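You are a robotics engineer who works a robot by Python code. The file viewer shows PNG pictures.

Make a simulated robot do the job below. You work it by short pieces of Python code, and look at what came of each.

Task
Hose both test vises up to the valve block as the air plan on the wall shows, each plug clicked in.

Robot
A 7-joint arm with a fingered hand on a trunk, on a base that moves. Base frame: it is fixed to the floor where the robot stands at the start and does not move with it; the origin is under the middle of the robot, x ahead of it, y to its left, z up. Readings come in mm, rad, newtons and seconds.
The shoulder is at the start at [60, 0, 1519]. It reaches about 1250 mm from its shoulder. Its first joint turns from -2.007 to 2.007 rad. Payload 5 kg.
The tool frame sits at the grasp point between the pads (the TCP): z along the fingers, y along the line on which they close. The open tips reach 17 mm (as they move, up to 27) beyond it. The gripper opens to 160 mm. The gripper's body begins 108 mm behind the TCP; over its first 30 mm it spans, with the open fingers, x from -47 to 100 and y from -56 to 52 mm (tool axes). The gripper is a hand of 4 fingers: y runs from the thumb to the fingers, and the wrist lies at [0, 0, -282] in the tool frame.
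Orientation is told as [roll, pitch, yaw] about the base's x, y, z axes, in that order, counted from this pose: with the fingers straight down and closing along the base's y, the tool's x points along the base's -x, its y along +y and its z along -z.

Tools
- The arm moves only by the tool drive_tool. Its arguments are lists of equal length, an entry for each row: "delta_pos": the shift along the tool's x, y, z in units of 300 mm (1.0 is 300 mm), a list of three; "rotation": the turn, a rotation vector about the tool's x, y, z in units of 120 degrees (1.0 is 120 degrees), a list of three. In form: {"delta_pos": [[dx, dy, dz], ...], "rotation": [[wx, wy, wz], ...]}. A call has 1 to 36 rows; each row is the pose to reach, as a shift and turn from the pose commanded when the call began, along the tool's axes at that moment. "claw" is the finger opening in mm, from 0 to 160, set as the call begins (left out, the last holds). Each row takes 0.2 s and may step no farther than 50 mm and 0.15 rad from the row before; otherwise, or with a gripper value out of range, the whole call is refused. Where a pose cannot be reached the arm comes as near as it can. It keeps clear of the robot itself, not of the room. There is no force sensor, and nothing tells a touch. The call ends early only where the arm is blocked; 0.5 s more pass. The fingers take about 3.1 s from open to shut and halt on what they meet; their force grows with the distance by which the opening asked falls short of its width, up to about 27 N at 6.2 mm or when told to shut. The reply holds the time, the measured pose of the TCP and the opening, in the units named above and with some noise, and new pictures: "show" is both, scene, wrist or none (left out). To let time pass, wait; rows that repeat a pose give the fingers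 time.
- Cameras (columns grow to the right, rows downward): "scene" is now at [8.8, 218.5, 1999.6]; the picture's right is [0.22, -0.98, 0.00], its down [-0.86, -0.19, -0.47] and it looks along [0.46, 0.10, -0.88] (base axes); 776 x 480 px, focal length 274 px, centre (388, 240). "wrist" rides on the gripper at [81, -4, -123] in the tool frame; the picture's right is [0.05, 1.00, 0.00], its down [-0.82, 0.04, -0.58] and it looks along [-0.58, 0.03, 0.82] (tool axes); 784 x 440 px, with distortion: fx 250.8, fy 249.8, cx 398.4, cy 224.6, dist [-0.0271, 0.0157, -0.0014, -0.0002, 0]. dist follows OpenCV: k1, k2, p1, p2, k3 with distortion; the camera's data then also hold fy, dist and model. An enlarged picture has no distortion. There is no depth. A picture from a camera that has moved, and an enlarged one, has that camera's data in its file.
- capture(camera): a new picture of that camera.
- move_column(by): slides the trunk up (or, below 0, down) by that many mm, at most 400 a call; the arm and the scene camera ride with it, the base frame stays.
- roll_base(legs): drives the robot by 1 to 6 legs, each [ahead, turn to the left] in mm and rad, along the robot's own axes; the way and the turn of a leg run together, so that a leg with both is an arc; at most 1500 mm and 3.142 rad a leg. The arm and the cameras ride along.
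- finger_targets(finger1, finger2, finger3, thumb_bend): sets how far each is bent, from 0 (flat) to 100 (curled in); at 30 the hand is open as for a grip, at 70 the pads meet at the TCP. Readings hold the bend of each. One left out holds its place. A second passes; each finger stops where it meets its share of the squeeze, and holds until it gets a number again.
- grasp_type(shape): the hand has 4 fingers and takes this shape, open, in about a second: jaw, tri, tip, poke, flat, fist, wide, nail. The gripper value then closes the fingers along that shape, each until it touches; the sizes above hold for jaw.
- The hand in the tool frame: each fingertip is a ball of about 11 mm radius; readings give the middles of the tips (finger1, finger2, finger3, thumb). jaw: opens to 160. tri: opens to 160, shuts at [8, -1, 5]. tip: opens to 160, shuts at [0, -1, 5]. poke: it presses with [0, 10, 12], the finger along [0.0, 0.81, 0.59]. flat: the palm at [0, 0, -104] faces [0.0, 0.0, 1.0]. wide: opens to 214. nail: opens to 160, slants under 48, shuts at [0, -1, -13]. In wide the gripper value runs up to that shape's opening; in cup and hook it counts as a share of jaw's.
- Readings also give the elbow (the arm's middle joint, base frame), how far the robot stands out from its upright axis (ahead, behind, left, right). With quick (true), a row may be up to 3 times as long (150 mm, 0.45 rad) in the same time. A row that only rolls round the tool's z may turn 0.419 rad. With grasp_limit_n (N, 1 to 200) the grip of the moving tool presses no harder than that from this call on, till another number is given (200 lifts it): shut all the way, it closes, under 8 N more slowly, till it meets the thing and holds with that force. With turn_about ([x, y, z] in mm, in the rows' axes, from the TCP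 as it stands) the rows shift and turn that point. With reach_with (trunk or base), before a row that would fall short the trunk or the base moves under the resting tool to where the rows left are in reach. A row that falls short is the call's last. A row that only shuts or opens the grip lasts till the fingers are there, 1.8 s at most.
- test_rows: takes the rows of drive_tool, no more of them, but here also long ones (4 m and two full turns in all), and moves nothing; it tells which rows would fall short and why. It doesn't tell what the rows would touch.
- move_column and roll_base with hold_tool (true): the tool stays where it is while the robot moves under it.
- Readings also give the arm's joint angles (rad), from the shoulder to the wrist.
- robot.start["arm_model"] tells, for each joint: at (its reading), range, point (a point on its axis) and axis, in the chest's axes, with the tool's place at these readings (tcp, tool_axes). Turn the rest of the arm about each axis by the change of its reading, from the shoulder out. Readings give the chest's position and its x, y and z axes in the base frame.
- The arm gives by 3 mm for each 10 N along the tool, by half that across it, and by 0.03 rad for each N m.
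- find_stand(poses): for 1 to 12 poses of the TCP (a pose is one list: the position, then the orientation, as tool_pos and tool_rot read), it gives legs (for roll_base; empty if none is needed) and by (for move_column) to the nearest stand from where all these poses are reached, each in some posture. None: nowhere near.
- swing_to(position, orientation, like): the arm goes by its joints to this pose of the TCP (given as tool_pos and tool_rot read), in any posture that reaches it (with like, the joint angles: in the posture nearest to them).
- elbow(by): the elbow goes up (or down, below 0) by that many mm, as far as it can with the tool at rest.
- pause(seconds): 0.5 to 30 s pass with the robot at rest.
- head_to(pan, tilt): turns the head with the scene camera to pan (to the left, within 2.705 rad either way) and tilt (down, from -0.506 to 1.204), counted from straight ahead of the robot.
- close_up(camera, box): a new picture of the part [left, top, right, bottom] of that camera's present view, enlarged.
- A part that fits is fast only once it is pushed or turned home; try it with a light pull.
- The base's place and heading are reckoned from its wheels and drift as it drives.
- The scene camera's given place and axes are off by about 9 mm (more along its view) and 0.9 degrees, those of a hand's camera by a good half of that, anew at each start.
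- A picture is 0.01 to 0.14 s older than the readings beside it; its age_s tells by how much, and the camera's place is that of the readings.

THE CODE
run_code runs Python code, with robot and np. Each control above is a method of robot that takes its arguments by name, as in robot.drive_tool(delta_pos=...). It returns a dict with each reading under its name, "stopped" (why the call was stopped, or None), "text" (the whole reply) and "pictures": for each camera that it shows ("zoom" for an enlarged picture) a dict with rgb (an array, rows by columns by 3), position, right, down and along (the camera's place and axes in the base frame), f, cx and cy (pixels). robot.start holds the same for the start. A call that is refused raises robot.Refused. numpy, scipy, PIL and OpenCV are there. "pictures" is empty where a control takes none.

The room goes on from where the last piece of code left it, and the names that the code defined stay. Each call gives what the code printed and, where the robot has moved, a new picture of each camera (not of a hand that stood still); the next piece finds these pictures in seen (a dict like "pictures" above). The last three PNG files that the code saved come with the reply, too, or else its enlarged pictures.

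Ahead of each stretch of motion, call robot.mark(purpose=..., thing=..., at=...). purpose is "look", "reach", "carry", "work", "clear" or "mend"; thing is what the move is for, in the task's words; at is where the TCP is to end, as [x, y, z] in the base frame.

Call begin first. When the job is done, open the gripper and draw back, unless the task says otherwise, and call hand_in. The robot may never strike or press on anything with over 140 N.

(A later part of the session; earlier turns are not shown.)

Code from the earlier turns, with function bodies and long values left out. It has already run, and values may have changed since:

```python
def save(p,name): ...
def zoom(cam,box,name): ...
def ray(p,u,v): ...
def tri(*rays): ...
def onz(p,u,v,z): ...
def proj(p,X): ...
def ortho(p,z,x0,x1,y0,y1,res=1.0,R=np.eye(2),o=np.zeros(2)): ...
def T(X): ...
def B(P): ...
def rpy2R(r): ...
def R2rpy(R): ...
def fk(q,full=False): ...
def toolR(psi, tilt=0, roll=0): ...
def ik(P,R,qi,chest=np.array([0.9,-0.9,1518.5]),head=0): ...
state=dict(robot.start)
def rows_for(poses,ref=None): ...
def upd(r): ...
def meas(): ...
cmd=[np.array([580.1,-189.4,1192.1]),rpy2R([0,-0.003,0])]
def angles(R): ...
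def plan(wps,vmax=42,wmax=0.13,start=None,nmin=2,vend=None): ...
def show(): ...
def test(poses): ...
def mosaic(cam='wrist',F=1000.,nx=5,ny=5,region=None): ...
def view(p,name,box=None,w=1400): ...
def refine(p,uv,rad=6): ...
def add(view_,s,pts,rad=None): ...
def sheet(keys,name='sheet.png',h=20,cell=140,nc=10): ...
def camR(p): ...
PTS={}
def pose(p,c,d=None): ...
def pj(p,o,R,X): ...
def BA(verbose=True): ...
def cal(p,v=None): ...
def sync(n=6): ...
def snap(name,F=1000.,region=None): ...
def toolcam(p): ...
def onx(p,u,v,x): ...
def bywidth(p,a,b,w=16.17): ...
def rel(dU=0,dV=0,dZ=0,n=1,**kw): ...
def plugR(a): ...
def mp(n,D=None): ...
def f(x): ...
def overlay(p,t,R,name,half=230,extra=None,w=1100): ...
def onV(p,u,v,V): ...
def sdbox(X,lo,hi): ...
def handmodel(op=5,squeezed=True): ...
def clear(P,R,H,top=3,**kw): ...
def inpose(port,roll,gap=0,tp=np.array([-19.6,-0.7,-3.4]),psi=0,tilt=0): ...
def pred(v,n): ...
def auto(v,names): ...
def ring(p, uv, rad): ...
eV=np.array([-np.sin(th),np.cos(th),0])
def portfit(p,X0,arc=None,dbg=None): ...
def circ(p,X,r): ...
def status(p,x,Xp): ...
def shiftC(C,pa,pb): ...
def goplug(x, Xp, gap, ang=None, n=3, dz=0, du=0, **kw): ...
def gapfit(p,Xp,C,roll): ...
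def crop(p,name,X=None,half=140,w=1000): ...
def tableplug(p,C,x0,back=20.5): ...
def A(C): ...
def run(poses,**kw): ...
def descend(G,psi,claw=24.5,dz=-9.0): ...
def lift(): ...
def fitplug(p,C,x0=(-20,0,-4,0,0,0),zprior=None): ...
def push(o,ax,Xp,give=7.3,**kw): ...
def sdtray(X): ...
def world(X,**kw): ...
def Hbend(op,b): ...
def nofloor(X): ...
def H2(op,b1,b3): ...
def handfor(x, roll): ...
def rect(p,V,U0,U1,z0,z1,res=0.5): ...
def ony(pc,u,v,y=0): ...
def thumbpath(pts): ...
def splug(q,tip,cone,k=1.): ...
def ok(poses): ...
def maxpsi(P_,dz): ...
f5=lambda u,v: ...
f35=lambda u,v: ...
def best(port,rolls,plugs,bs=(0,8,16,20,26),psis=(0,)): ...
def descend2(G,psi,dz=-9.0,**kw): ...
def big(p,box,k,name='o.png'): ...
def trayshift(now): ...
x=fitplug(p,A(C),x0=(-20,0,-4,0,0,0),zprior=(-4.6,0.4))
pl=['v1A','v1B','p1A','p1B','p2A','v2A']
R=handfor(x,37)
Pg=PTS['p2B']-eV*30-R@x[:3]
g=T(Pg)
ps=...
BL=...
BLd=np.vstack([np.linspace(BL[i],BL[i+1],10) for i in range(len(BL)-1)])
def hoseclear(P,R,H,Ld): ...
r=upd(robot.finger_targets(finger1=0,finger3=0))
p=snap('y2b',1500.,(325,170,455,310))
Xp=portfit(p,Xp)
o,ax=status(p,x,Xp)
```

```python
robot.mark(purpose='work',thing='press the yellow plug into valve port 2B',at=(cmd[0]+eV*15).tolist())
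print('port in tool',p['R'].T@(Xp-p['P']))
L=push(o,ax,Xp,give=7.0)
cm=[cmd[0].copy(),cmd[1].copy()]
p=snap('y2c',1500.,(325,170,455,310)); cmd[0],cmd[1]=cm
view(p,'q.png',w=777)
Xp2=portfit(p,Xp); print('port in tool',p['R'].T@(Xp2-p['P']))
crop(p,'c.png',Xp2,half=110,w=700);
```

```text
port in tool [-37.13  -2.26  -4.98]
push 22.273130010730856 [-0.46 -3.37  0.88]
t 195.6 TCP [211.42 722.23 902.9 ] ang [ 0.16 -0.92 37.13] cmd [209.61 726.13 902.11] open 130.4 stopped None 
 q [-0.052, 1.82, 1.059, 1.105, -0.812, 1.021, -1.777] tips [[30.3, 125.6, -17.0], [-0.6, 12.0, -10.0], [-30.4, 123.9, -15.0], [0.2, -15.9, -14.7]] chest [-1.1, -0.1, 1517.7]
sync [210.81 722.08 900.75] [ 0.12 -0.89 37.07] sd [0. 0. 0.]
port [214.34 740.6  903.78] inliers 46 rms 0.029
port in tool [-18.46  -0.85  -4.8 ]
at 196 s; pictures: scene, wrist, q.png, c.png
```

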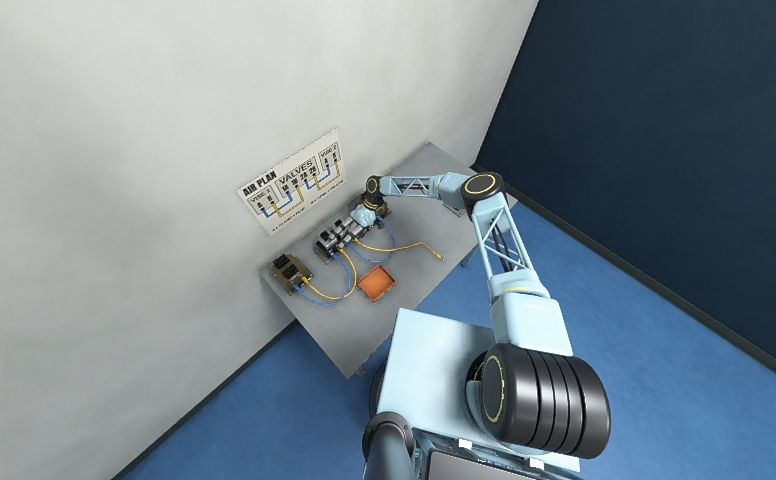

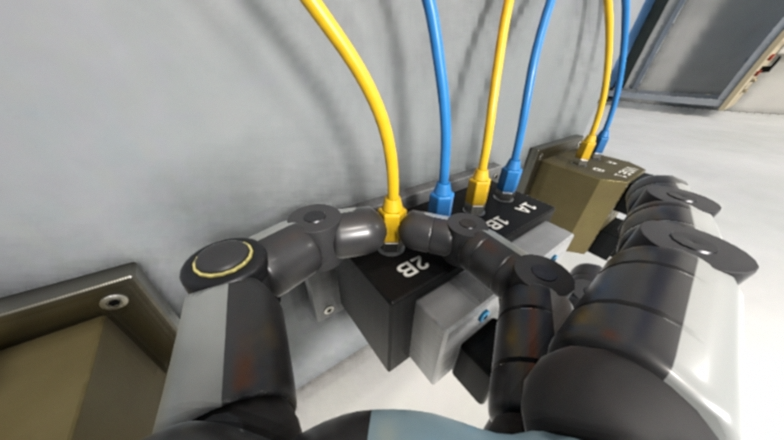

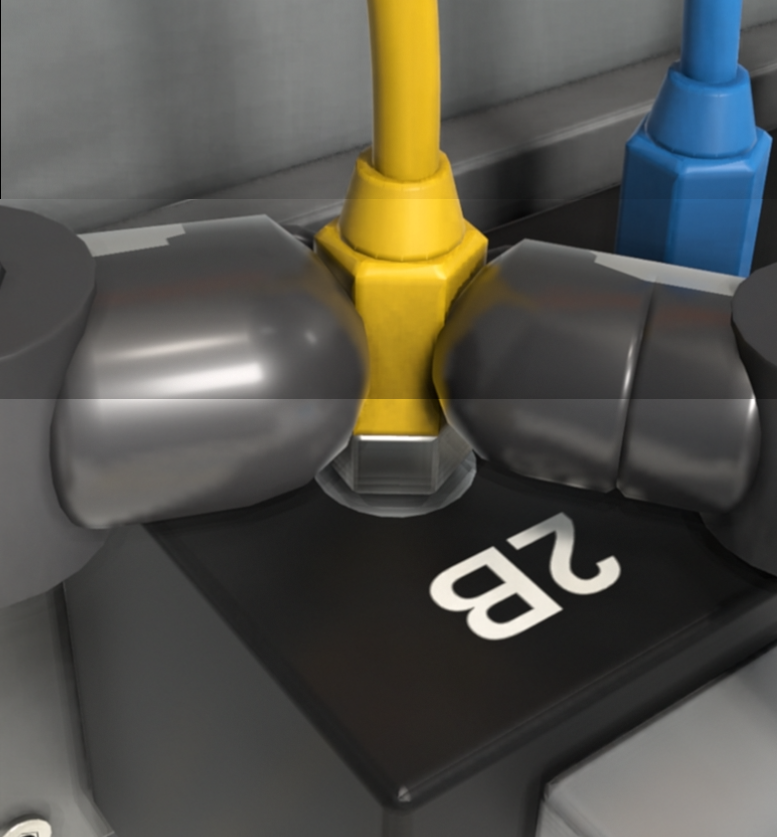

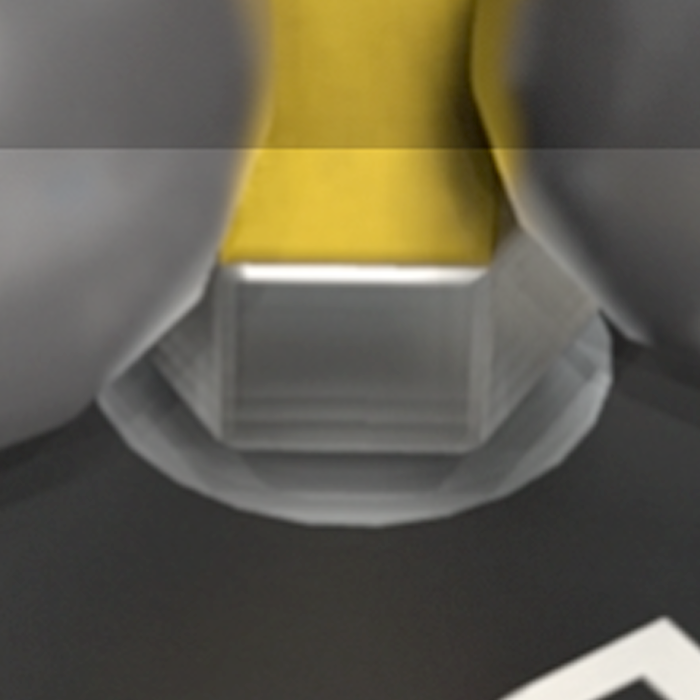

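```python
_,back=crop(p,None,Xp2,half=110,w=700)
Cg={'nTL':back((222,263)),'nTR':back((492,266)),'fTL':back((220,446)),'fTR':back((483,448)),'fR':back((600,312))}
gapfit(p,Xp2,Cg,37)
for psi_ in (0,2,4,6):
    for b,d in ((26,34.4),(17,34.4),(0,31.5)):
        R_=toolR(psi_,0,37); P_=PTS['p2B']-eV*d-R_@np.array([0,-1.1,-4.8])
        print(psi_,b,clear(P_,R_,H2(3,b,b),top=3,plugs=pl))
```

```text
gap,roll,yaw,pitch [ 1.77 35.65 -0.08  0.69] rms 0.34
0 26 [(-0.4, 'f3', 'valve114'), (2.7, 'f3', 'valve193'), (2.7, 'f3', 'vb')]
0 17 [(1.6, 'f3', 'valve114'), (11.7, 'f3', 'valve193'), (16.1, 'f3', 'vb')]
0 0 [(17.9, 'f3', 'knob114'), (18.1, 'f2', 'plugp2A'), (18.5, 'thumb', 'vb')]
2 26 [(1.9, 'f3', 'valve114'), (3.9, 'f3', 'vb'), (4.3, 'f3', 'valve193')]
2 17 [(4.4, 'f3', 'valve114'), (12.9, 'f3', 'valve193'), (16.7, 'f3', 'vb')]
2 0 [(17.6, 'thumb', 'vb'), (18.2, 'f2', 'plugp2A'), (19.9, 'f2', 'vb')]
4 26 [(4.2, 'f3', 'valve114'), (5.5, 'f3', 'vb'), (5.9, 'f3', 'valve193')]
4 17 [(7.4, 'f3', 'valve114'), (14.1, 'f3', 'valve193'), (17.8, 'f3', 'vb')]
4 0 [(16.7, 'thumb', 'vb'), (18.3, 'f2', 'plugp2A'), (20.3, 'thumb', 'vbplate')]
6 26 [(6.5, 'f3', 'valve114'), (7.5, 'f3', 'valve193'), (7.5, 'f3', 'vb')]
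6 17 [(10.3, 'f3', 'valve114'), (15.4, 'f3', 'valve193'), (18.6, 'thumb', 'vb')]
6 0 [(15.7, 'thumb', 'vb'), (18.4, 'f2', 'plugp2A'), (19.6, 'thumb', 'vbplate')]
at 196 s; pictures: none, as the robot has not moved
```

```python
robot.mark(purpose='mend',thing='yellow plug slid in the pinch at 2B: take it behind its shoulder',at=(cmd[0]-eV*19.5).tolist())
P0,R0_=cmd[0].copy(),cmd[1].copy(); a0=np.array(angles(R0_))
ps=[(P0-eV*d,toolR(*(a0+[da,0,0]))) for d,da in ((3.6,0),(4.2,0),(6,0),(11,1.5),(16.5,3),(19.5,4))]
run(ps,claw=13)
p=snap('y2d',1500.,(325,170,455,310)); view(p,'q.png',w=777)
Xp3=portfit(p,Xp2); axt=p['R'].T@(-eV); pt=p['R'].T@(Xp3-p['P']); print('port in tool',pt,'axis at cone',pt+axt*32)
crop(p,'c.png',Xp3,half=110,w=700);
```

```text
t 197.4 TCP [211.32 706.   902.  ] ang [ 3.77 -0.8  36.96] cmd [209.61 706.63 902.11] open 14.3 stopped None 
 q [-0.04, 1.812, 1.047, 1.131, -0.82, 1.042, -1.817] tips [[30.5, 123.3, -13.1], [0.2, 17.9, -12.0], [-30.4, 123.9, -15.0], [-0.4, -20.4, -14.0]] chest [0.5, 0.9, 1516.7]
sync [210.67 707.26 900.93] [ 3.82 -0.73 36.96] sd [0. 0. 0.]
port [214.37 740.81 904.76] inliers 55 rms 0.042
port in tool [-33.18  -2.18  -6.96] axis at cone [-1.25 -0.72 -5.35]
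at 197 s; pictures: scene, wrist, q.png, c.png
```

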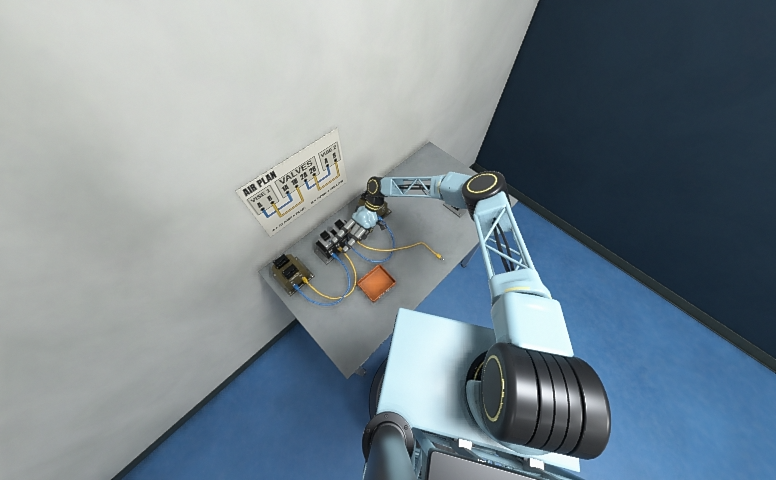

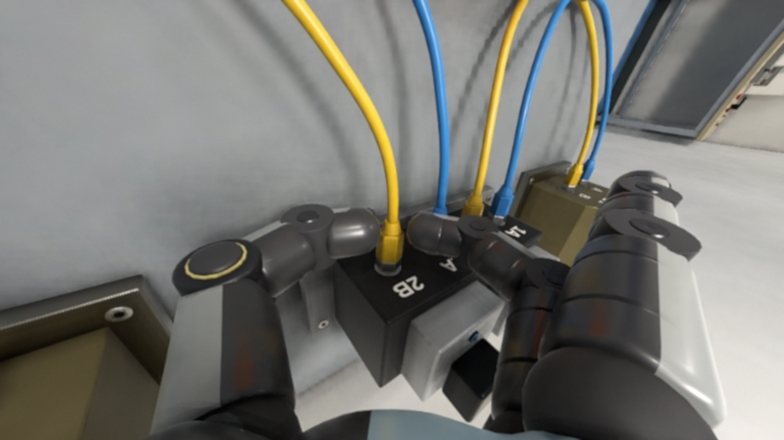

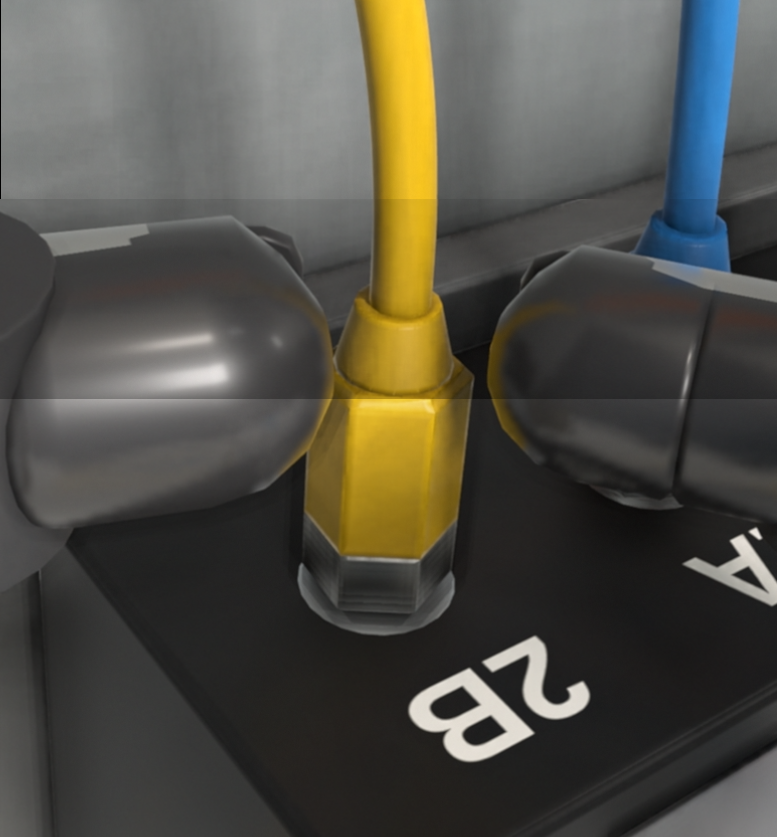

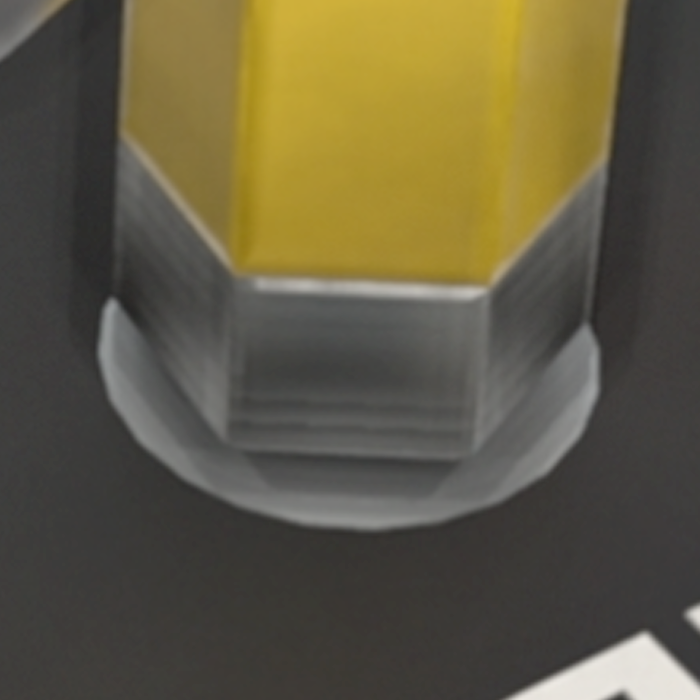

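```python
P0,R0_=cmd[0].copy(),cmd[1].copy()
run([(P0-eV*1.3*k,R0_) for k in (0.6,1.0)],claw=0,grasp_limit_n=200)
r=upd(robot.finger_targets(finger1=0,finger3=0)); print(r['bend'],r['fingertips'])
robot.mark(purpose='work',thing='press the yellow plug into valve port 2B',at=(cmd[0]+eV*3).tolist())
rel(0,9,0,n=4)
cm=[cmd[0].copy(),cmd[1].copy()]
p=snap('y2f',1500.,(325,170,455,310)); cmd[0],cmd[1]=cm; view(p,'q.png',w=777)
Xp3=portfit(p,Xp3); print('port in tool',p['R'].T@(Xp3-p['P']))
crop(p,'c.png',Xp3,half=110,w=700);
```

```text
t 198.7 TCP [211.22 706.53 902.2 ] ang [ 3.77 -0.8  36.96] cmd [210.67 705.96 900.93] open 2.0 stopped None 
 q [-0.038, 1.812, 1.045, 1.134, -0.822, 1.04, -1.815] tips [[30.3, 113.6, -6.1], [0.2, 10.5, -11.3], [-30.3, 113.3, -6.6], [0.8, -17.0, -13.7]] chest [0.5, 0.9, 1516.7]
[0.0, 75.0, 1.0, 86.0] [[29.8, 125.2, -16.3], [0.6, 8.7, -11.9], [-30.2, 124.9, -16.4], [-0.1, -14.8, -14.1]]
t 200.8 TCP [209.76 706.8  900.3 ] ang [ 3.89 -1.2  37.07] cmd [210.67 714.96 900.93] open 129.7 stopped None 
 q [-0.049, 1.817, 1.047, 1.115, -0.817, 1.051, -1.819] tips [[29.8, 125.2, -16.3], [0.6, 8.7, -11.9], [-30.2, 124.9, -16.4], [-0.1, -14.8, -14.1]] chest [-0.8, -1.1, 1517.4]
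sync [208.13 706.27 899.03] [ 3.76 -1.09 37.11] sd [0. 0. 0.]
port [213.17 740.43 903.55] inliers 53 rms 0.029
port in tool [-33.66  -2.68  -8.5 ]
at 201 s; pictures: scene, wrist, q.png, c.png
```

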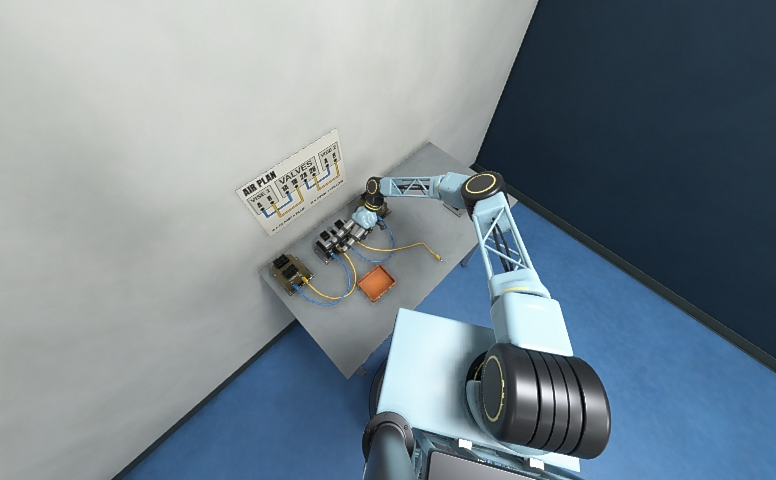

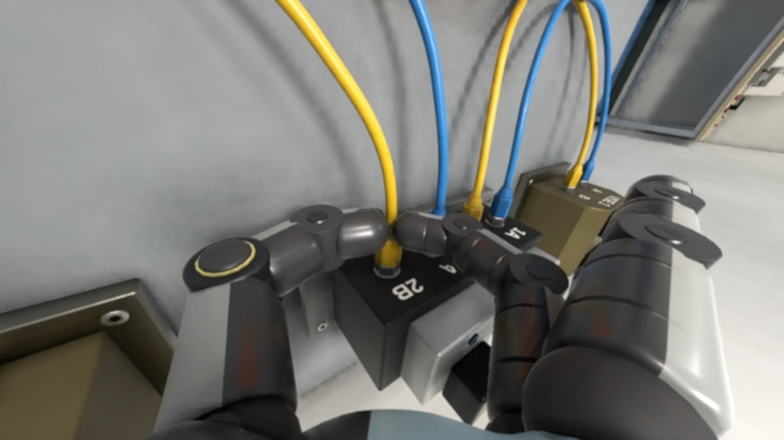

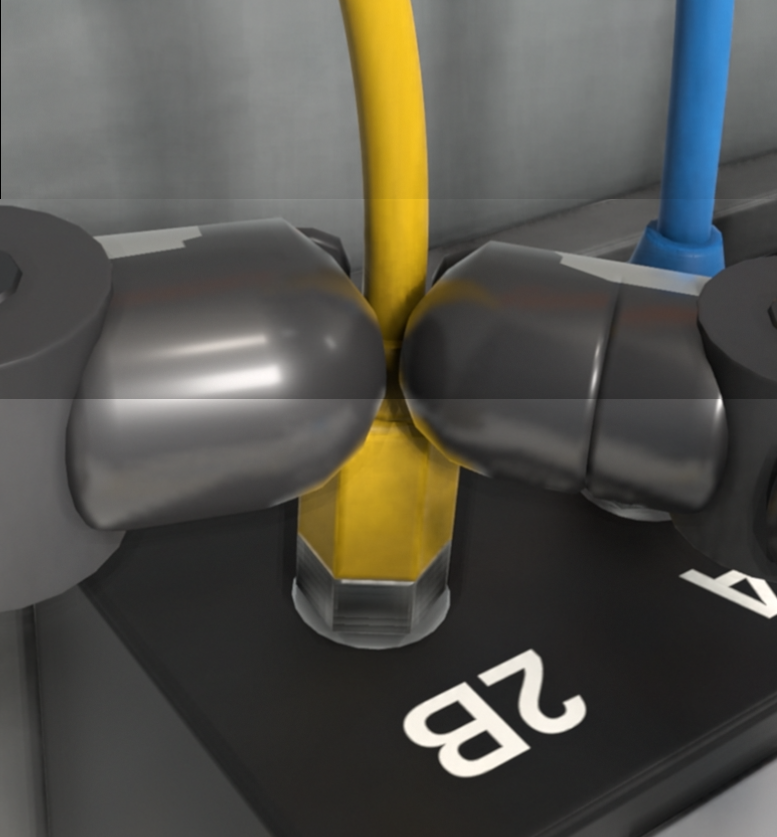

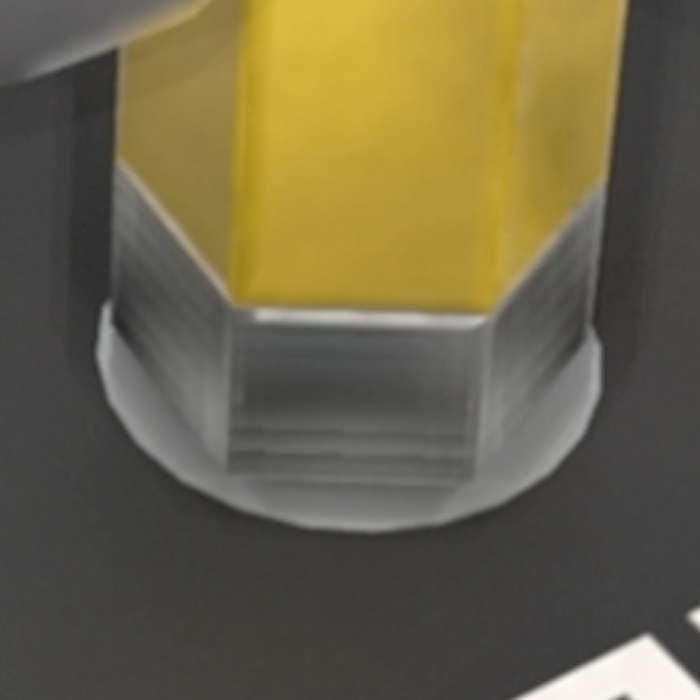

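```python
_,back=crop(p,None,Xp3,half=110,w=700)
Cg={'nL':back((116,158)),'nTL':back((232,306)),'nTR':back((492,314)),'nR':back((607,183)),'fL':back((110,322)),'fTL':back((225,473)),'fTR':back((475,480)),'fR':back((595,340))}
gapfit(p,Xp3,Cg,37)
robot.mark(purpose='work',thing='light pull on the yellow plug in 2B',at=(cmd[0]-eV*12).tolist())
rel(0,-12.3,0,n=3)
cm=[cmd[0].copy(),cmd[1].copy()]
p=snap('y2i',1500.,(325,170,455,310)); cmd[0],cmd[1]=cm
Xp3=portfit(p,Xp3); print('port in tool',p['R'].T@(Xp3-p['P']))
crop(p,'c.png',Xp3,half=110,w=700);
q2=cal(zoom('scene',[418,238,454,262],'q.png'))
q=cal(zoom('scene',[330,185,510,305],'o.png'))
```

```text
gap,roll,yaw,pitch [ 0.8  35.61  0.78  0.43] rms 0.7
t 201.6 TCP [210.88 705.38 902.1 ] ang [ 3.72 -0.8  37.01] cmd [210.67 702.66 900.93] open 129.7 stopped None 
 q [-0.035, 1.808, 1.042, 1.141, -0.819, 1.035, -1.815] tips [[29.8, 125.2, -16.3], [0.6, 8.7, -11.9], [-30.2, 124.9, -16.4], [-0.1, -14.8, -14.1]] chest [0.0, 0.5, 1516.8]
sync [208.01 705.47 900.81] [ 3.74 -0.72 37.01] sd [0. 0. 0.]
port [212.86 740.61 904.59] inliers 54 rms 0.035
port in tool [-34.71  -3.15  -7.66]
at 202 s; pictures: scene, wrist, c.png, q.png, o.png
```

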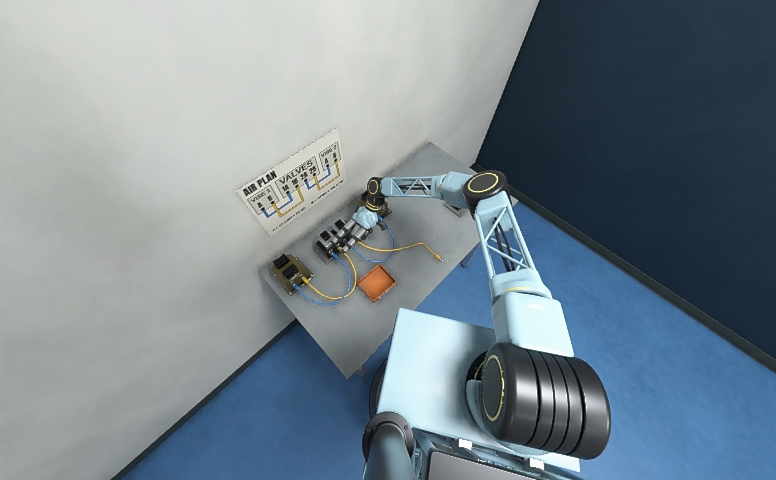

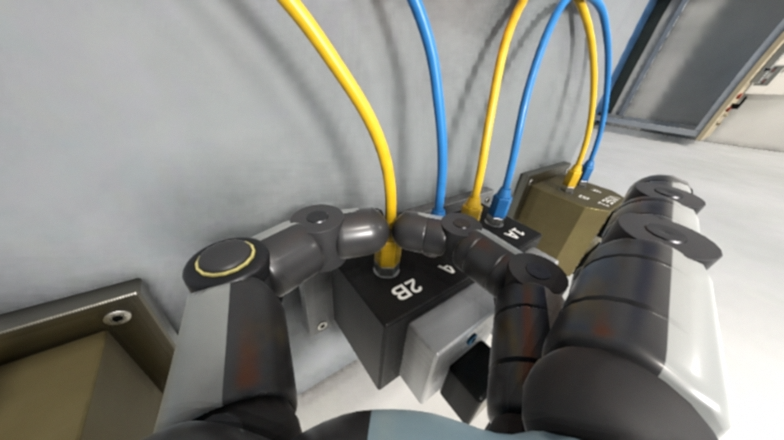

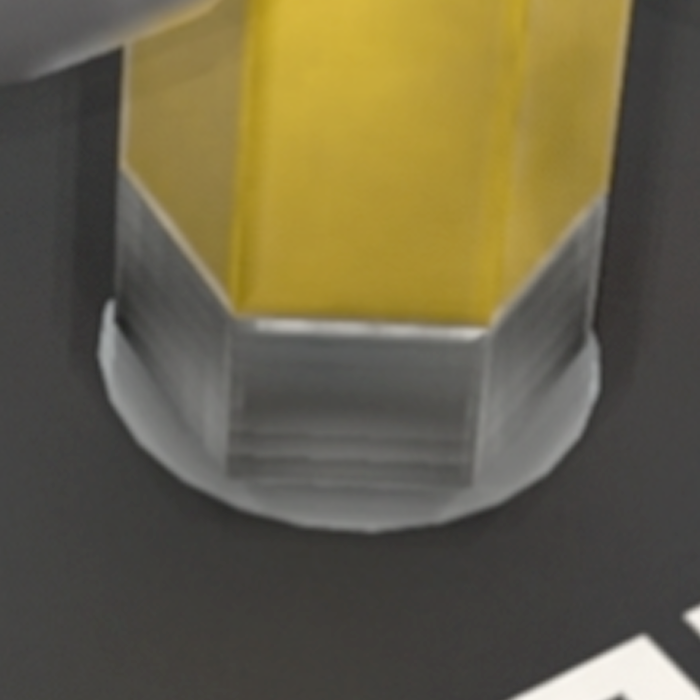

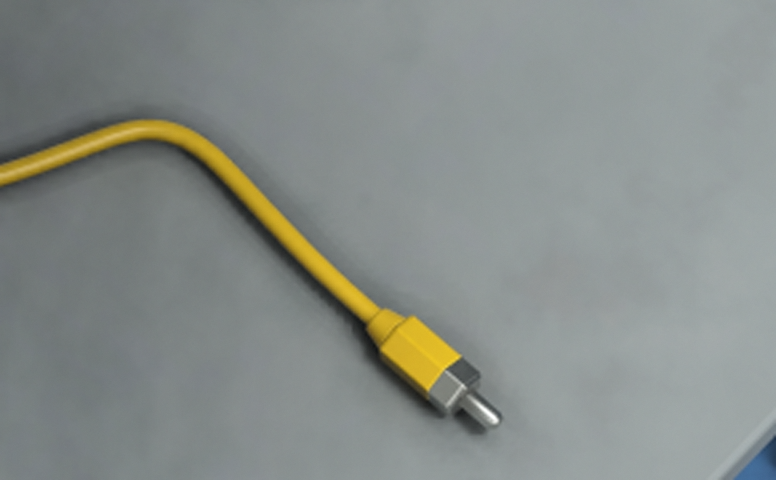

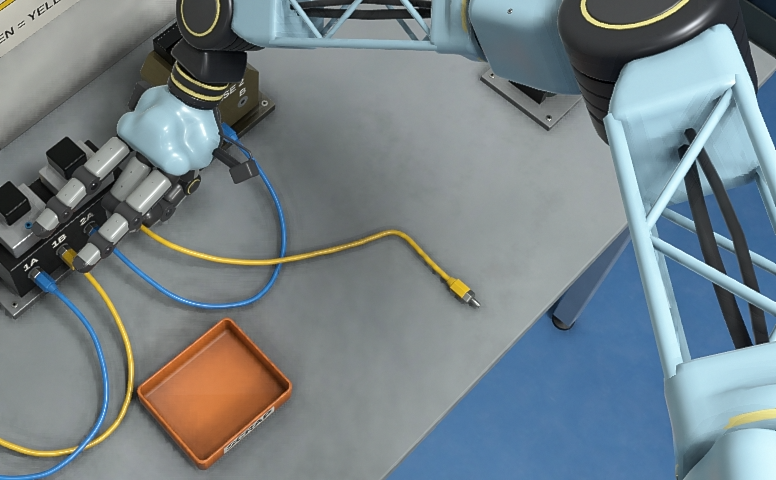

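```python
G,psi=splug(q2,(499,424),(374,318))
if psi>0: psi-=360
pl=['v1A','v1B','p1A','p1B','p2A','v2A','p2B']
YH=np.array([T(onz(q,u,v,z)) for u,v,z in [(143,228,902),(200,256,892),(260,263,885),(320,253,875),(385,234,863),(405,236,863),(447,279,865)]]); print(YH.round(0))
tp=np.array([-21.7,-1.3,-4.9])
for roll in (36,39,42,45):
    print(roll,clear(*inpose('v2B',roll,1,tp=tp),H2(5,0,0),top=3,plugs=pl),'open',clear(*inpose('v2B',roll,3,tp=tp),H2(21,2,2),top=2,plugs=pl))
t0=T(cmd[0]); a0=tuple(angles(cmd[1])); zt=T(cmd[1][:,2])
ps=plan([(t0-zt*26+[0,-3,0],a0),([290,610,965],(-22,0,20)),([385,490,955],(-100,0,3)),([G[0],G[1],905],(psi,0,0))],vmax=42,wmax=0.145)
for P,Rr in ps[::2]: print(T(P).round(0),angles(Rr).round(0),clear(P,Rr,H2(21,2,2),top=2,plugs=pl))
print(ok(ps))
print(robot.test_rows(**rows_for([(B([300,600,960]),toolR(0,0,35)),inpose('v2B',42,30,tp=tp),inpose('v2B',42,-8,tp=tp)],cmd))['text'])
```

```text
G [428.97 408.15 865.8 ] psi 179.8 len 46.1
[[216. 698. 902.]
 [240. 631. 892.]
 [285. 580. 885.]
 [346. 544. 875.]
 [422. 511. 863.]
 [437. 493. 863.]
 [429. 422. 865.]]
36 [(4.7, 'f3', 'v2jaw'), (9.5, 'thumb', 'v2body'), (9.6, 'f2', 'v2body')] open [(2.6, 'f3', 'v2jaw'), (11.5, 'thumb', 'v2body')]
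39 [(6.9, 'f3', 'v2jaw'), (9.5, 'thumb', 'v2body'), (9.6, 'f2', 'v2body')] open [(4.6, 'f3', 'v2jaw'), (9.7, 'thumb', 'v2plate')]
42 [(9.2, 'f3', 'v2jaw'), (9.5, 'thumb', 'v2body'), (9.7, 'f2', 'v2body')] open [(6.8, 'f3', 'v2jaw'), (7.6, 'thumb', 'v2plate')]
45 [(9.5, 'thumb', 'v2body'), (9.7, 'f2', 'v2body'), (9.8, 'thumb', 'v2plate')] open [(5.5, 'thumb', 'v2plate'), (8.7, 'f3', 'v2jaw')]
[220. 702. 915.] [ 4. -1. 37.] [(16.6, 'thumb', 'plugp2B'), (18.2, 'f2', 'plugp2B')]
[260. 665. 951.] [-5. -0. 30.] [(51.6, 'thumb', 'plugv2A'), (61.4, 'f2', 'plugp2B')]
[284. 619. 964.] [-18.  -0.  22.] [(80.8, 'f3', 'valve193'), (81.3, 'f3', 'knob193')]
[310. 585. 965.] [-34.  -0.  16.] [(80.3, 'f3', 'valve193'), (87.8, 'f3', 'knob193')]
[332. 557. 963.] [-50.  -0.  11.] [(94.1, 'f3', 'vb'), (95.0, 'f1', 'plugp2B')]
[352. 533. 961.] [-66.  -0.   8.] [(81.5, 'f3', 'v2body'), (82.6, 'f3', 'v2jaw')]
[369. 512. 959.] [-82.  -0.   5.] [(72.9, 'f3', 'plugv2A'), (88.2, 'f1', 'plugv2A')]
[384. 492. 955.] [-98.  -0.   3.] [(74.9, 'f1', 'plugv2A'), (97.0, 'thumb', 'table')]
[396. 473. 950.] [-115.   -0.    2.] [(92.5, 'thumb', 'table'), (94.0, 'f2', 'table')]
[407. 454. 942.] [-131.   -0.    1.] [(84.6, 'thumb', 'table'), (85.4, 'f2', 'table')]
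[416. 437. 931.] [-147.   -0.    1.] [(74.1, 'thumb', 'table'), (74.4, 'f2', 'table')]
[424. 422. 919.] [-164.   -0.    0.] [(61.6, 'f2', 'table'), (61.7, 'thumb', 'table')]
[428. 410. 907.] [-177.   -0.    0.] [(50.1, 'f2', 'table'), (50.3, 'thumb', 'table')]
26 every row is in reach
True
would fall short: row 3 (row 3: the arm would meet the robot's body; short by 26.0 mm and 0.0 rad; the last pose is in reach with the trunk moved by -50.0 mm; with reach_with the robot looks for a place from which the rows are in reach)
fingertips at the last pose, as now bent (base frame): [[649.0, 416.0, 999.0], [736.0, 397.0, 917.0], [680.0, 467.0, 999.0], [752.0, 387.0, 903.0]]
at 202 s; pictures: scene, wrist
```

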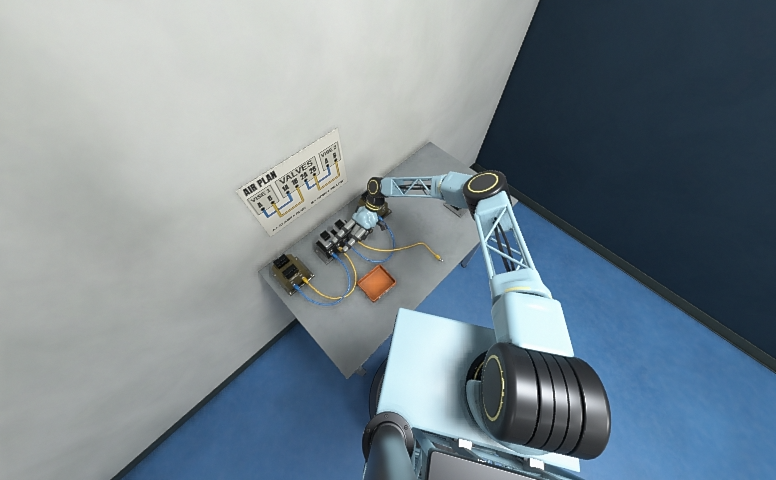

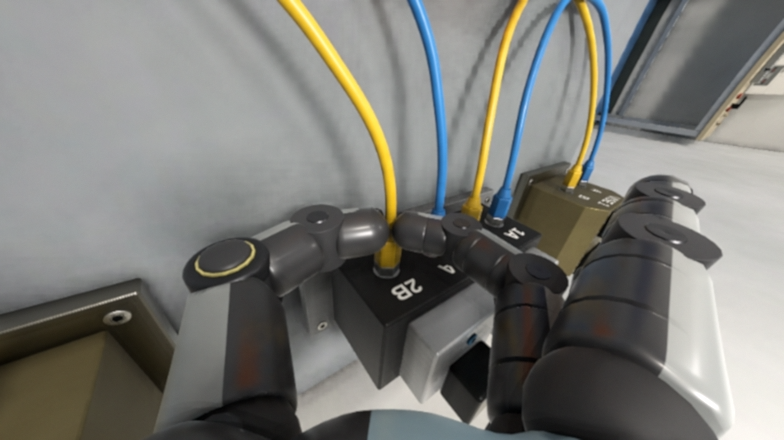

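```python
def up(poses,dz): return [(P+[0,0,dz],R) for P,R in poses]
seqp=[(B([290,610,965]),toolR(-22,0,20)),(B([385,490,955]),toolR(-100,0,3)),(B([G[0],G[1],905]),toolR(psi)),(B([G[0],G[1],856]),toolR(psi)),(B([470,470,940]),toolR(-120,0,0)),(B([470,560,950]),toolR(-55,0,15)),inpose('v2B',43,30,tp=tp),inpose('v2B',43,-10,tp=tp)]
for dz in (50,80,120,160):
    print(dz,robot.test_rows(**rows_for(up(seqp,dz),cmd))['text'].split('\n')[0])
print(state['trunk travel left (down, up)'],state['chest position'],state['elbow'])
```

```text
50 would fall short: row 3, 4, 5 (row 3: joint 7 at its end (1 is at the shoulder); short by 34.0 mm and 1.571 rad; another posture of the arm reaches the last pose; with reach_with the robot looks for a place from which the rows are in reach)
80 would fall short: row 3, 4, 5 (row 3: joint 7 at its end (1 is at the shoulder); short by 33.0 mm and 1.536 rad; another posture of the arm reaches the last pose; with reach_with the robot looks for a place from which the rows are in reach)
120 would fall short: row 3, 4, 5 (row 3: joint 7 at its end (1 is at the shoulder); short by 33.0 mm and 1.536 rad; another posture of the arm reaches the last pose; with reach_with the robot looks for a place from which the rows are in reach)
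160 would fall short: row 3, 4, 5 (row 3: joint 7 at its end (1 is at the shoulder); short by 32.0 mm and 1.518 rad; another posture of the arm reaches the last pose; with reach_with the robot looks for a place from which the rows are in reach)
[-872.0, 118.0] [0.0, 0.5, 1516.8] [537.5, 56.5, 1378.2]
at 202 s; pictures: scene, wrist
```

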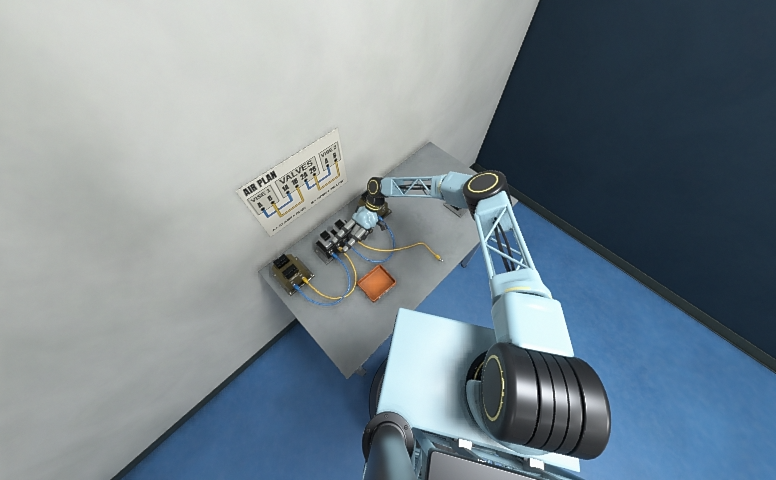

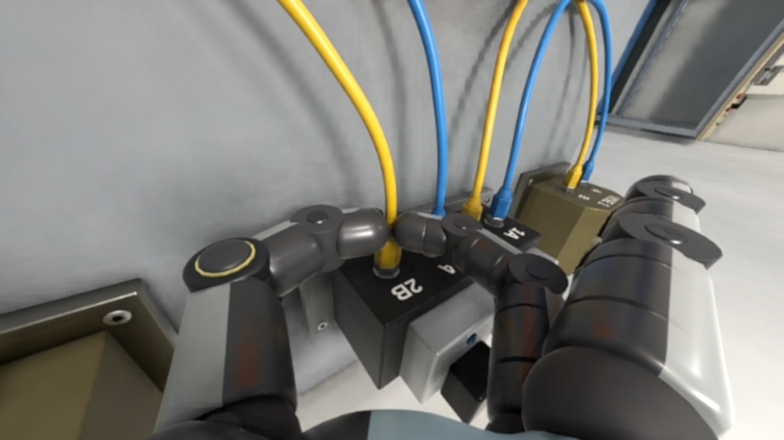

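```python
seqp=[(B([290,610,965]),toolR(-22,0,20)),(B([385,490,955]),toolR(-100,0,3)),(B([410,450,935]),toolR(-140,0,0)),(B([G[0],G[1],905]),toolR(-172)),(B([G[0],G[1],856]),toolR(-172)),(B([450,440,940]),toolR(-145,0,0)),(B([470,470,940]),toolR(-110,0,0)),(B([470,560,950]),toolR(-55,0,15)),inpose('v2B',43,30,tp=tp),inpose('v2B',43,-10,tp=tp)]
for dz in (0,50,80,120,160):
    print(dz,robot.test_rows(**rows_for(up(seqp,dz),cmd))['text'].split('\n')[0])
```

```text
0 would fall short: row 10 (row 10: the arm would meet the robot's body; short by 40.0 mm and 0.0 rad; the last pose is in reach with the trunk moved by -50.0 mm; with reach_with the robot looks for a place from which the rows are in reach)
50 every row is in reach
80 every row is in reach
120 every row is in reach
160 every row is in reach
at 202 s; pictures: scene, wrist
```

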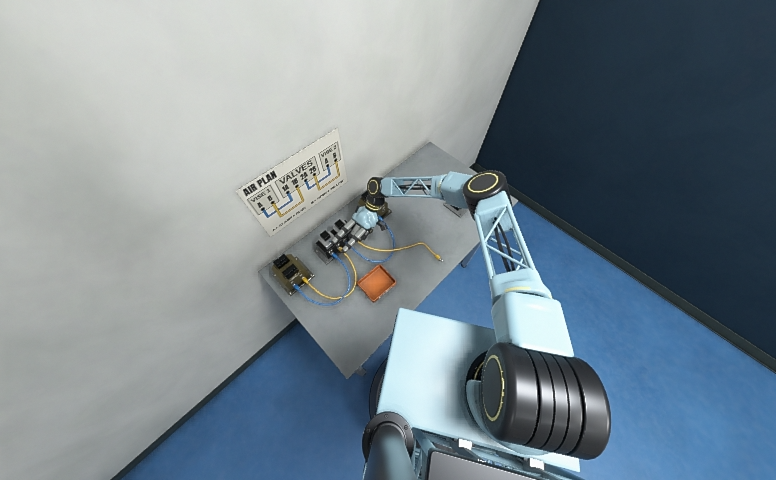

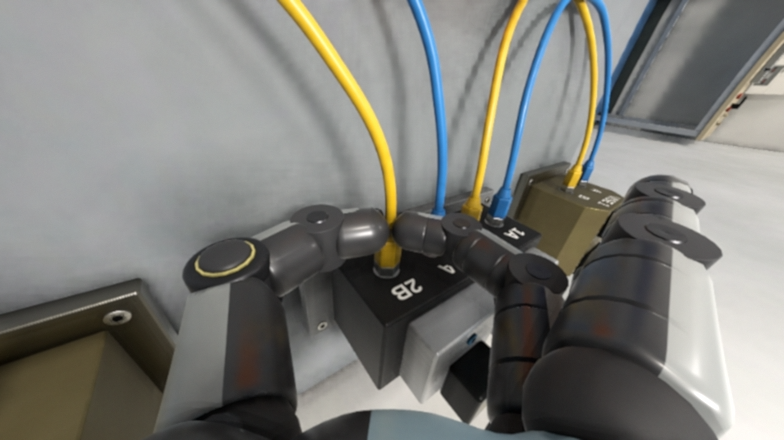

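```python
robot.mark(purpose='clear',thing='yellow plug in 2B',at=B(t0-zt*26).tolist())
rel(claw=22); sync(1)
t0=T(cmd[0]); a0=tuple(angles(cmd[1]))
ps=plan([(t0-zt*26+[0,-3,0],a0),([290,610,975],(-22,0,20)),([385,490,995],(-100,0,3)),([G[0],G[1],995],(-175,0,0))],vmax=42,wmax=0.145)
robot.mark(purpose='reach',thing='free plug of the second yellow hose',at=B([G[0],G[1],G[2]-9]).tolist())
if ok(ps):
    run(ps)
    r=upd(robot.move_column(by=-90)); print(r['text'][:300])
    p=snap('y3h',1500.,(325,130,455,280)); view(p,'q.png',w=p['rgb'].shape[1])
```

```text
t 202.5 TCP [211.4  702.87 901.9 ] ang [ 3.72 -0.8  37.01] cmd [210.67 702.66 900.93] open 22.1 stopped None 
 q [-0.033, 1.808, 1.04, 1.145, -0.819, 1.035, -1.815] tips [[29.8, 125.2, -16.3], [0.5, 22.0, -12.3], [-29.8, 124.7, -15.4], [0.1, -23.4, -14.4]] chest [0.6, -0.3, 1517.3]
sync [210.49 701.46 900.92] [ 3.67 -0.7  36.92] sd [0. 0. 0.]
26 every row is in reach
t 208.0 TCP [431.24 410.71 998.1 ] ang [-174.7    -0.11   -0.34] cmd [428.97 408.15 995.  ] open 22.7 stopped None 
 q [-0.204, 1.035, 0.017, 2.012, -0.098, 0.098, 0.778] tips [[29.9, 124.6, -15.2], [0.6, 20.9, -12.0], [-29.8, 124.7, -15.4], [0.1, -23.4, -14.4]] chest [1.0, -0.2, 1515.1]
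time_s: 209.7
tool_pos: [584.5, 119.4, 906.4]
tool_rot: [-0.006, 0.002, -2.036]
opening: 22.7
shape: nail
bend: [1.0, 70.0, 1.0, 55.0]
fingertips: [[29.9, 124.6, -15.2], [0.6, 20.9, -12.0], [-29.8, 124.7, -15.4], [0.1, -23.4, -14.4]]
joint angles: [-0.209, 1.04, 0.012, 2.009, -0.054, 0.094, 0.737]
e
sync [430.59 411.49 904.53] [-174.67   -0.1    -0.43] sd [0. 0. 0.]
at 210 s; pictures: scene, wrist, q.png
```

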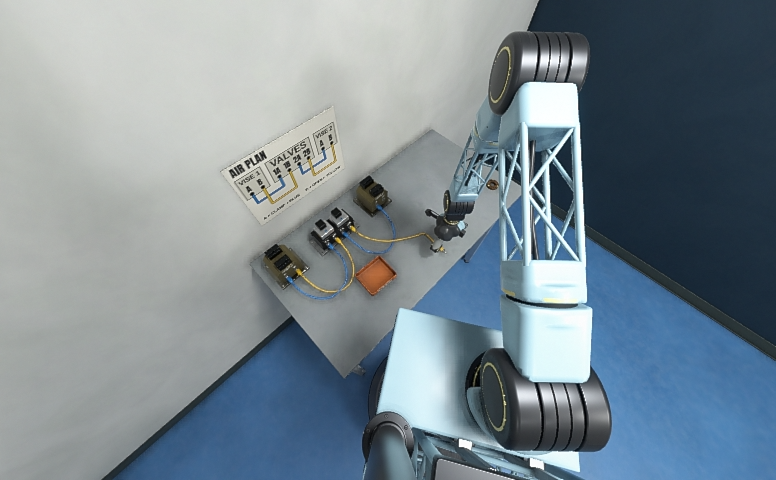

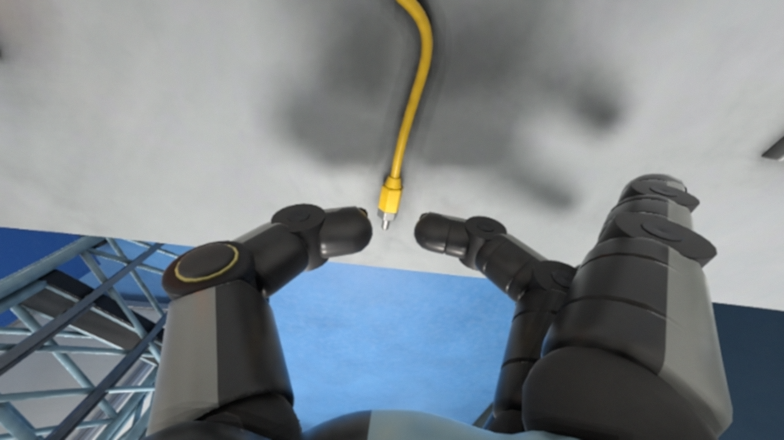

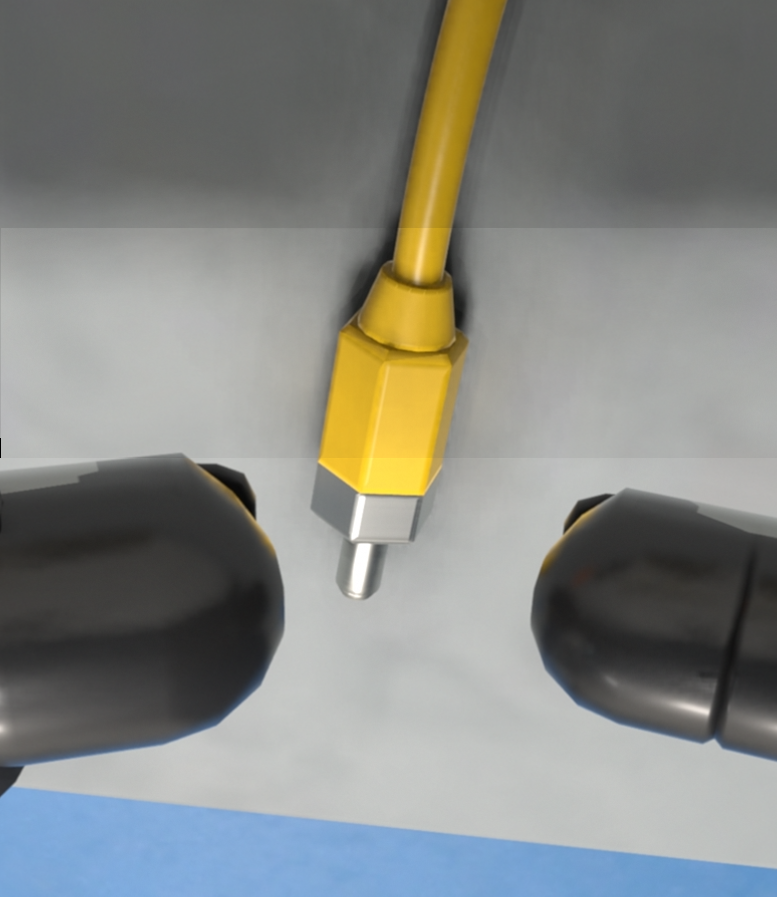

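```python
C={'rL':(341,332),'rTL':(385,362),'rTR':(451,364),'rR':(469,339),'nL':(318,461),'nTL':(360,493),'nTR':(423,496),'nR':(443,467),'fL':(311,508),'fTL':(351,542),'fTR':(414,542),'tip':(357,579)}
x=fitplug(p,A(C),x0=(-20,0,38,5,0,10)); G,psi,x=tableplug(p,A(C),x,back=21.8)
if psi>0: psi-=360
overlay(p,x[:3],plugR(x[3:]),'q.png'); print(x,psi)
```

```text
plug [-23.2   -4.61  38.24   7.78   1.28  13.37] sd [0.35 0.05 0.52 0.15 0.36 0.4 ] rms 0.89
grasp [428.79 409.7  865.7 ] psi 177.6 roll 13.4 pitch 1.2
[-23.27  -4.61  38.37   7.78   1.25  13.37] -182.43618141367824
at 210 s; pictures: q.png
```

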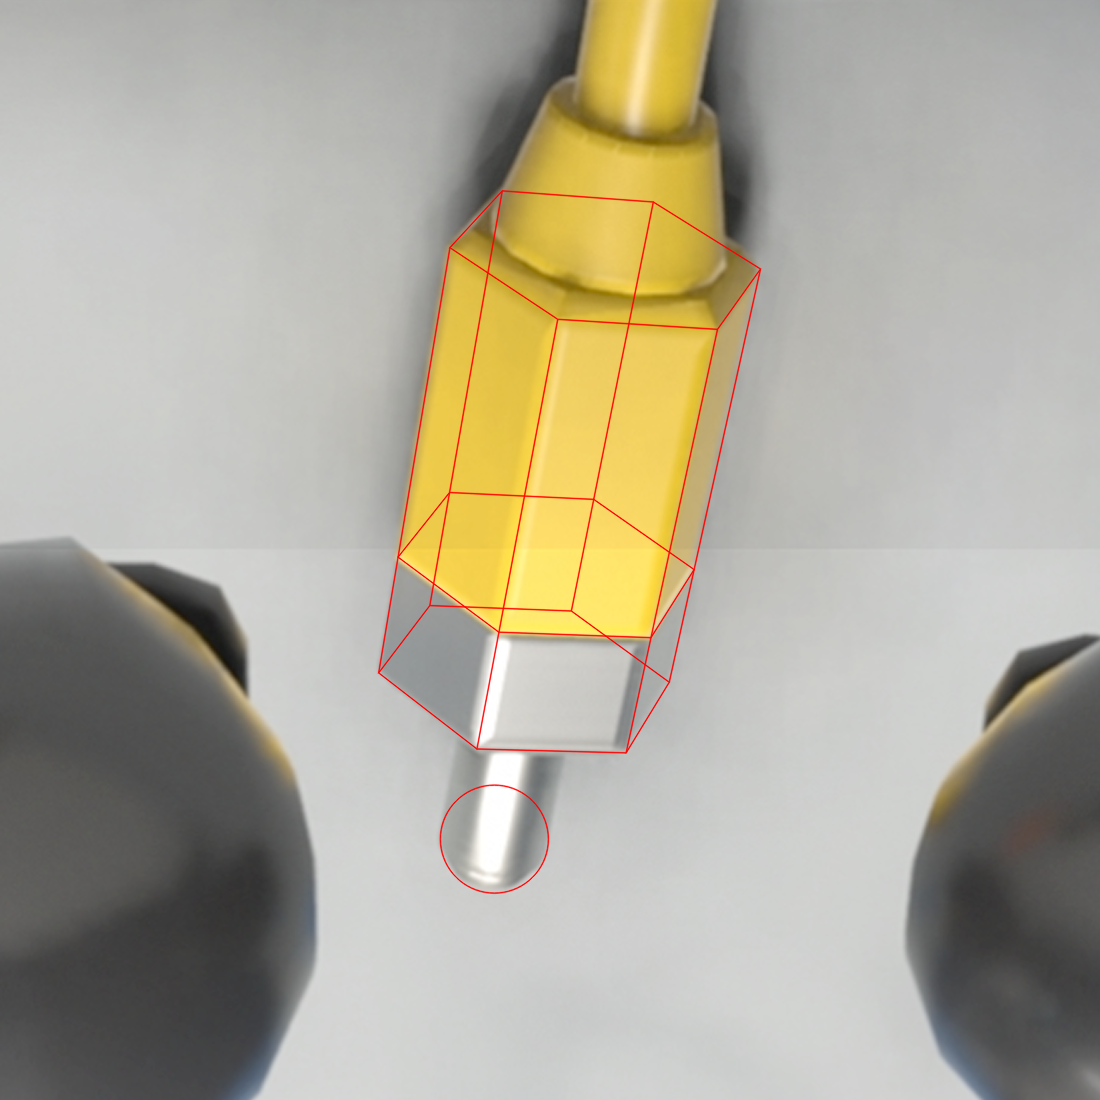

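```python
g=G+T(toolR(psi)@np.array([0,1.0,0])); z=G[2]-9.2
a0=np.array(angles(cmd[1])); print(a0)
ps=plan([([g[0],g[1],z+20],(psi,0,0)),([g[0],g[1],z],(psi,0,0))],vmax=12)
if ok(ps):
    run(ps)
    robot.mark(purpose='carry',thing='second yellow hose plug to vise 2 port B',at=inpose('v2B',42)[0].tolist())
    P,R=cmd[0].copy(),cmd[1].copy()
    run([(P+[0,0,z],R) for z in (-0.3,-0.1,0.2,0.4,3,10,18,26,36,46)],claw=0,grasp_limit_n=200)
p=snap('y3g',1500.,(325,170,455,310)); view(p,'q.png',w=p['rgb'].shape[1])
fb=big(p,(280,280,520,640),3.5)
```

```text
[-174.67   -0.1    -0.43]
6 every row is in reach
t 211.4 TCP [432.59 408.37 859.1 ] ang [177.33   0.29   0.11] cmd [429.79 409.66 856.5 ] open 22.7 stopped None 
 q [-0.229, 1.136, -0.007, 1.957, 0.023, 0.051, 0.808] tips [[29.9, 124.6, -15.2], [0.6, 20.9, -12.0], [-29.8, 124.7, -15.4], [0.1, -23.4, -14.4]] chest [0.0, -0.2, 1427.6]
t 214.3 TCP [432.16 408.69 904.1 ] ang [177.45   0.17   0.17] cmd [429.79 409.66 902.5 ] open 9.0 stopped None 
 q [-0.232, 1.044, -0.009, 2.012, 0.028, 0.087, 0.805] tips [[29.7, 95.1, 4.2], [0.0, 13.6, -12.9], [-29.4, 94.5, 4.9], [-0.7, -17.0, -15.1]] chest [0.5, 0.0, 1427.6]
sync [431.19 409.47 904.23] [177.44   0.37   0.08] sd [0. 0. 0.]
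at 214 s; pictures: scene, wrist, q.png, o.png
```

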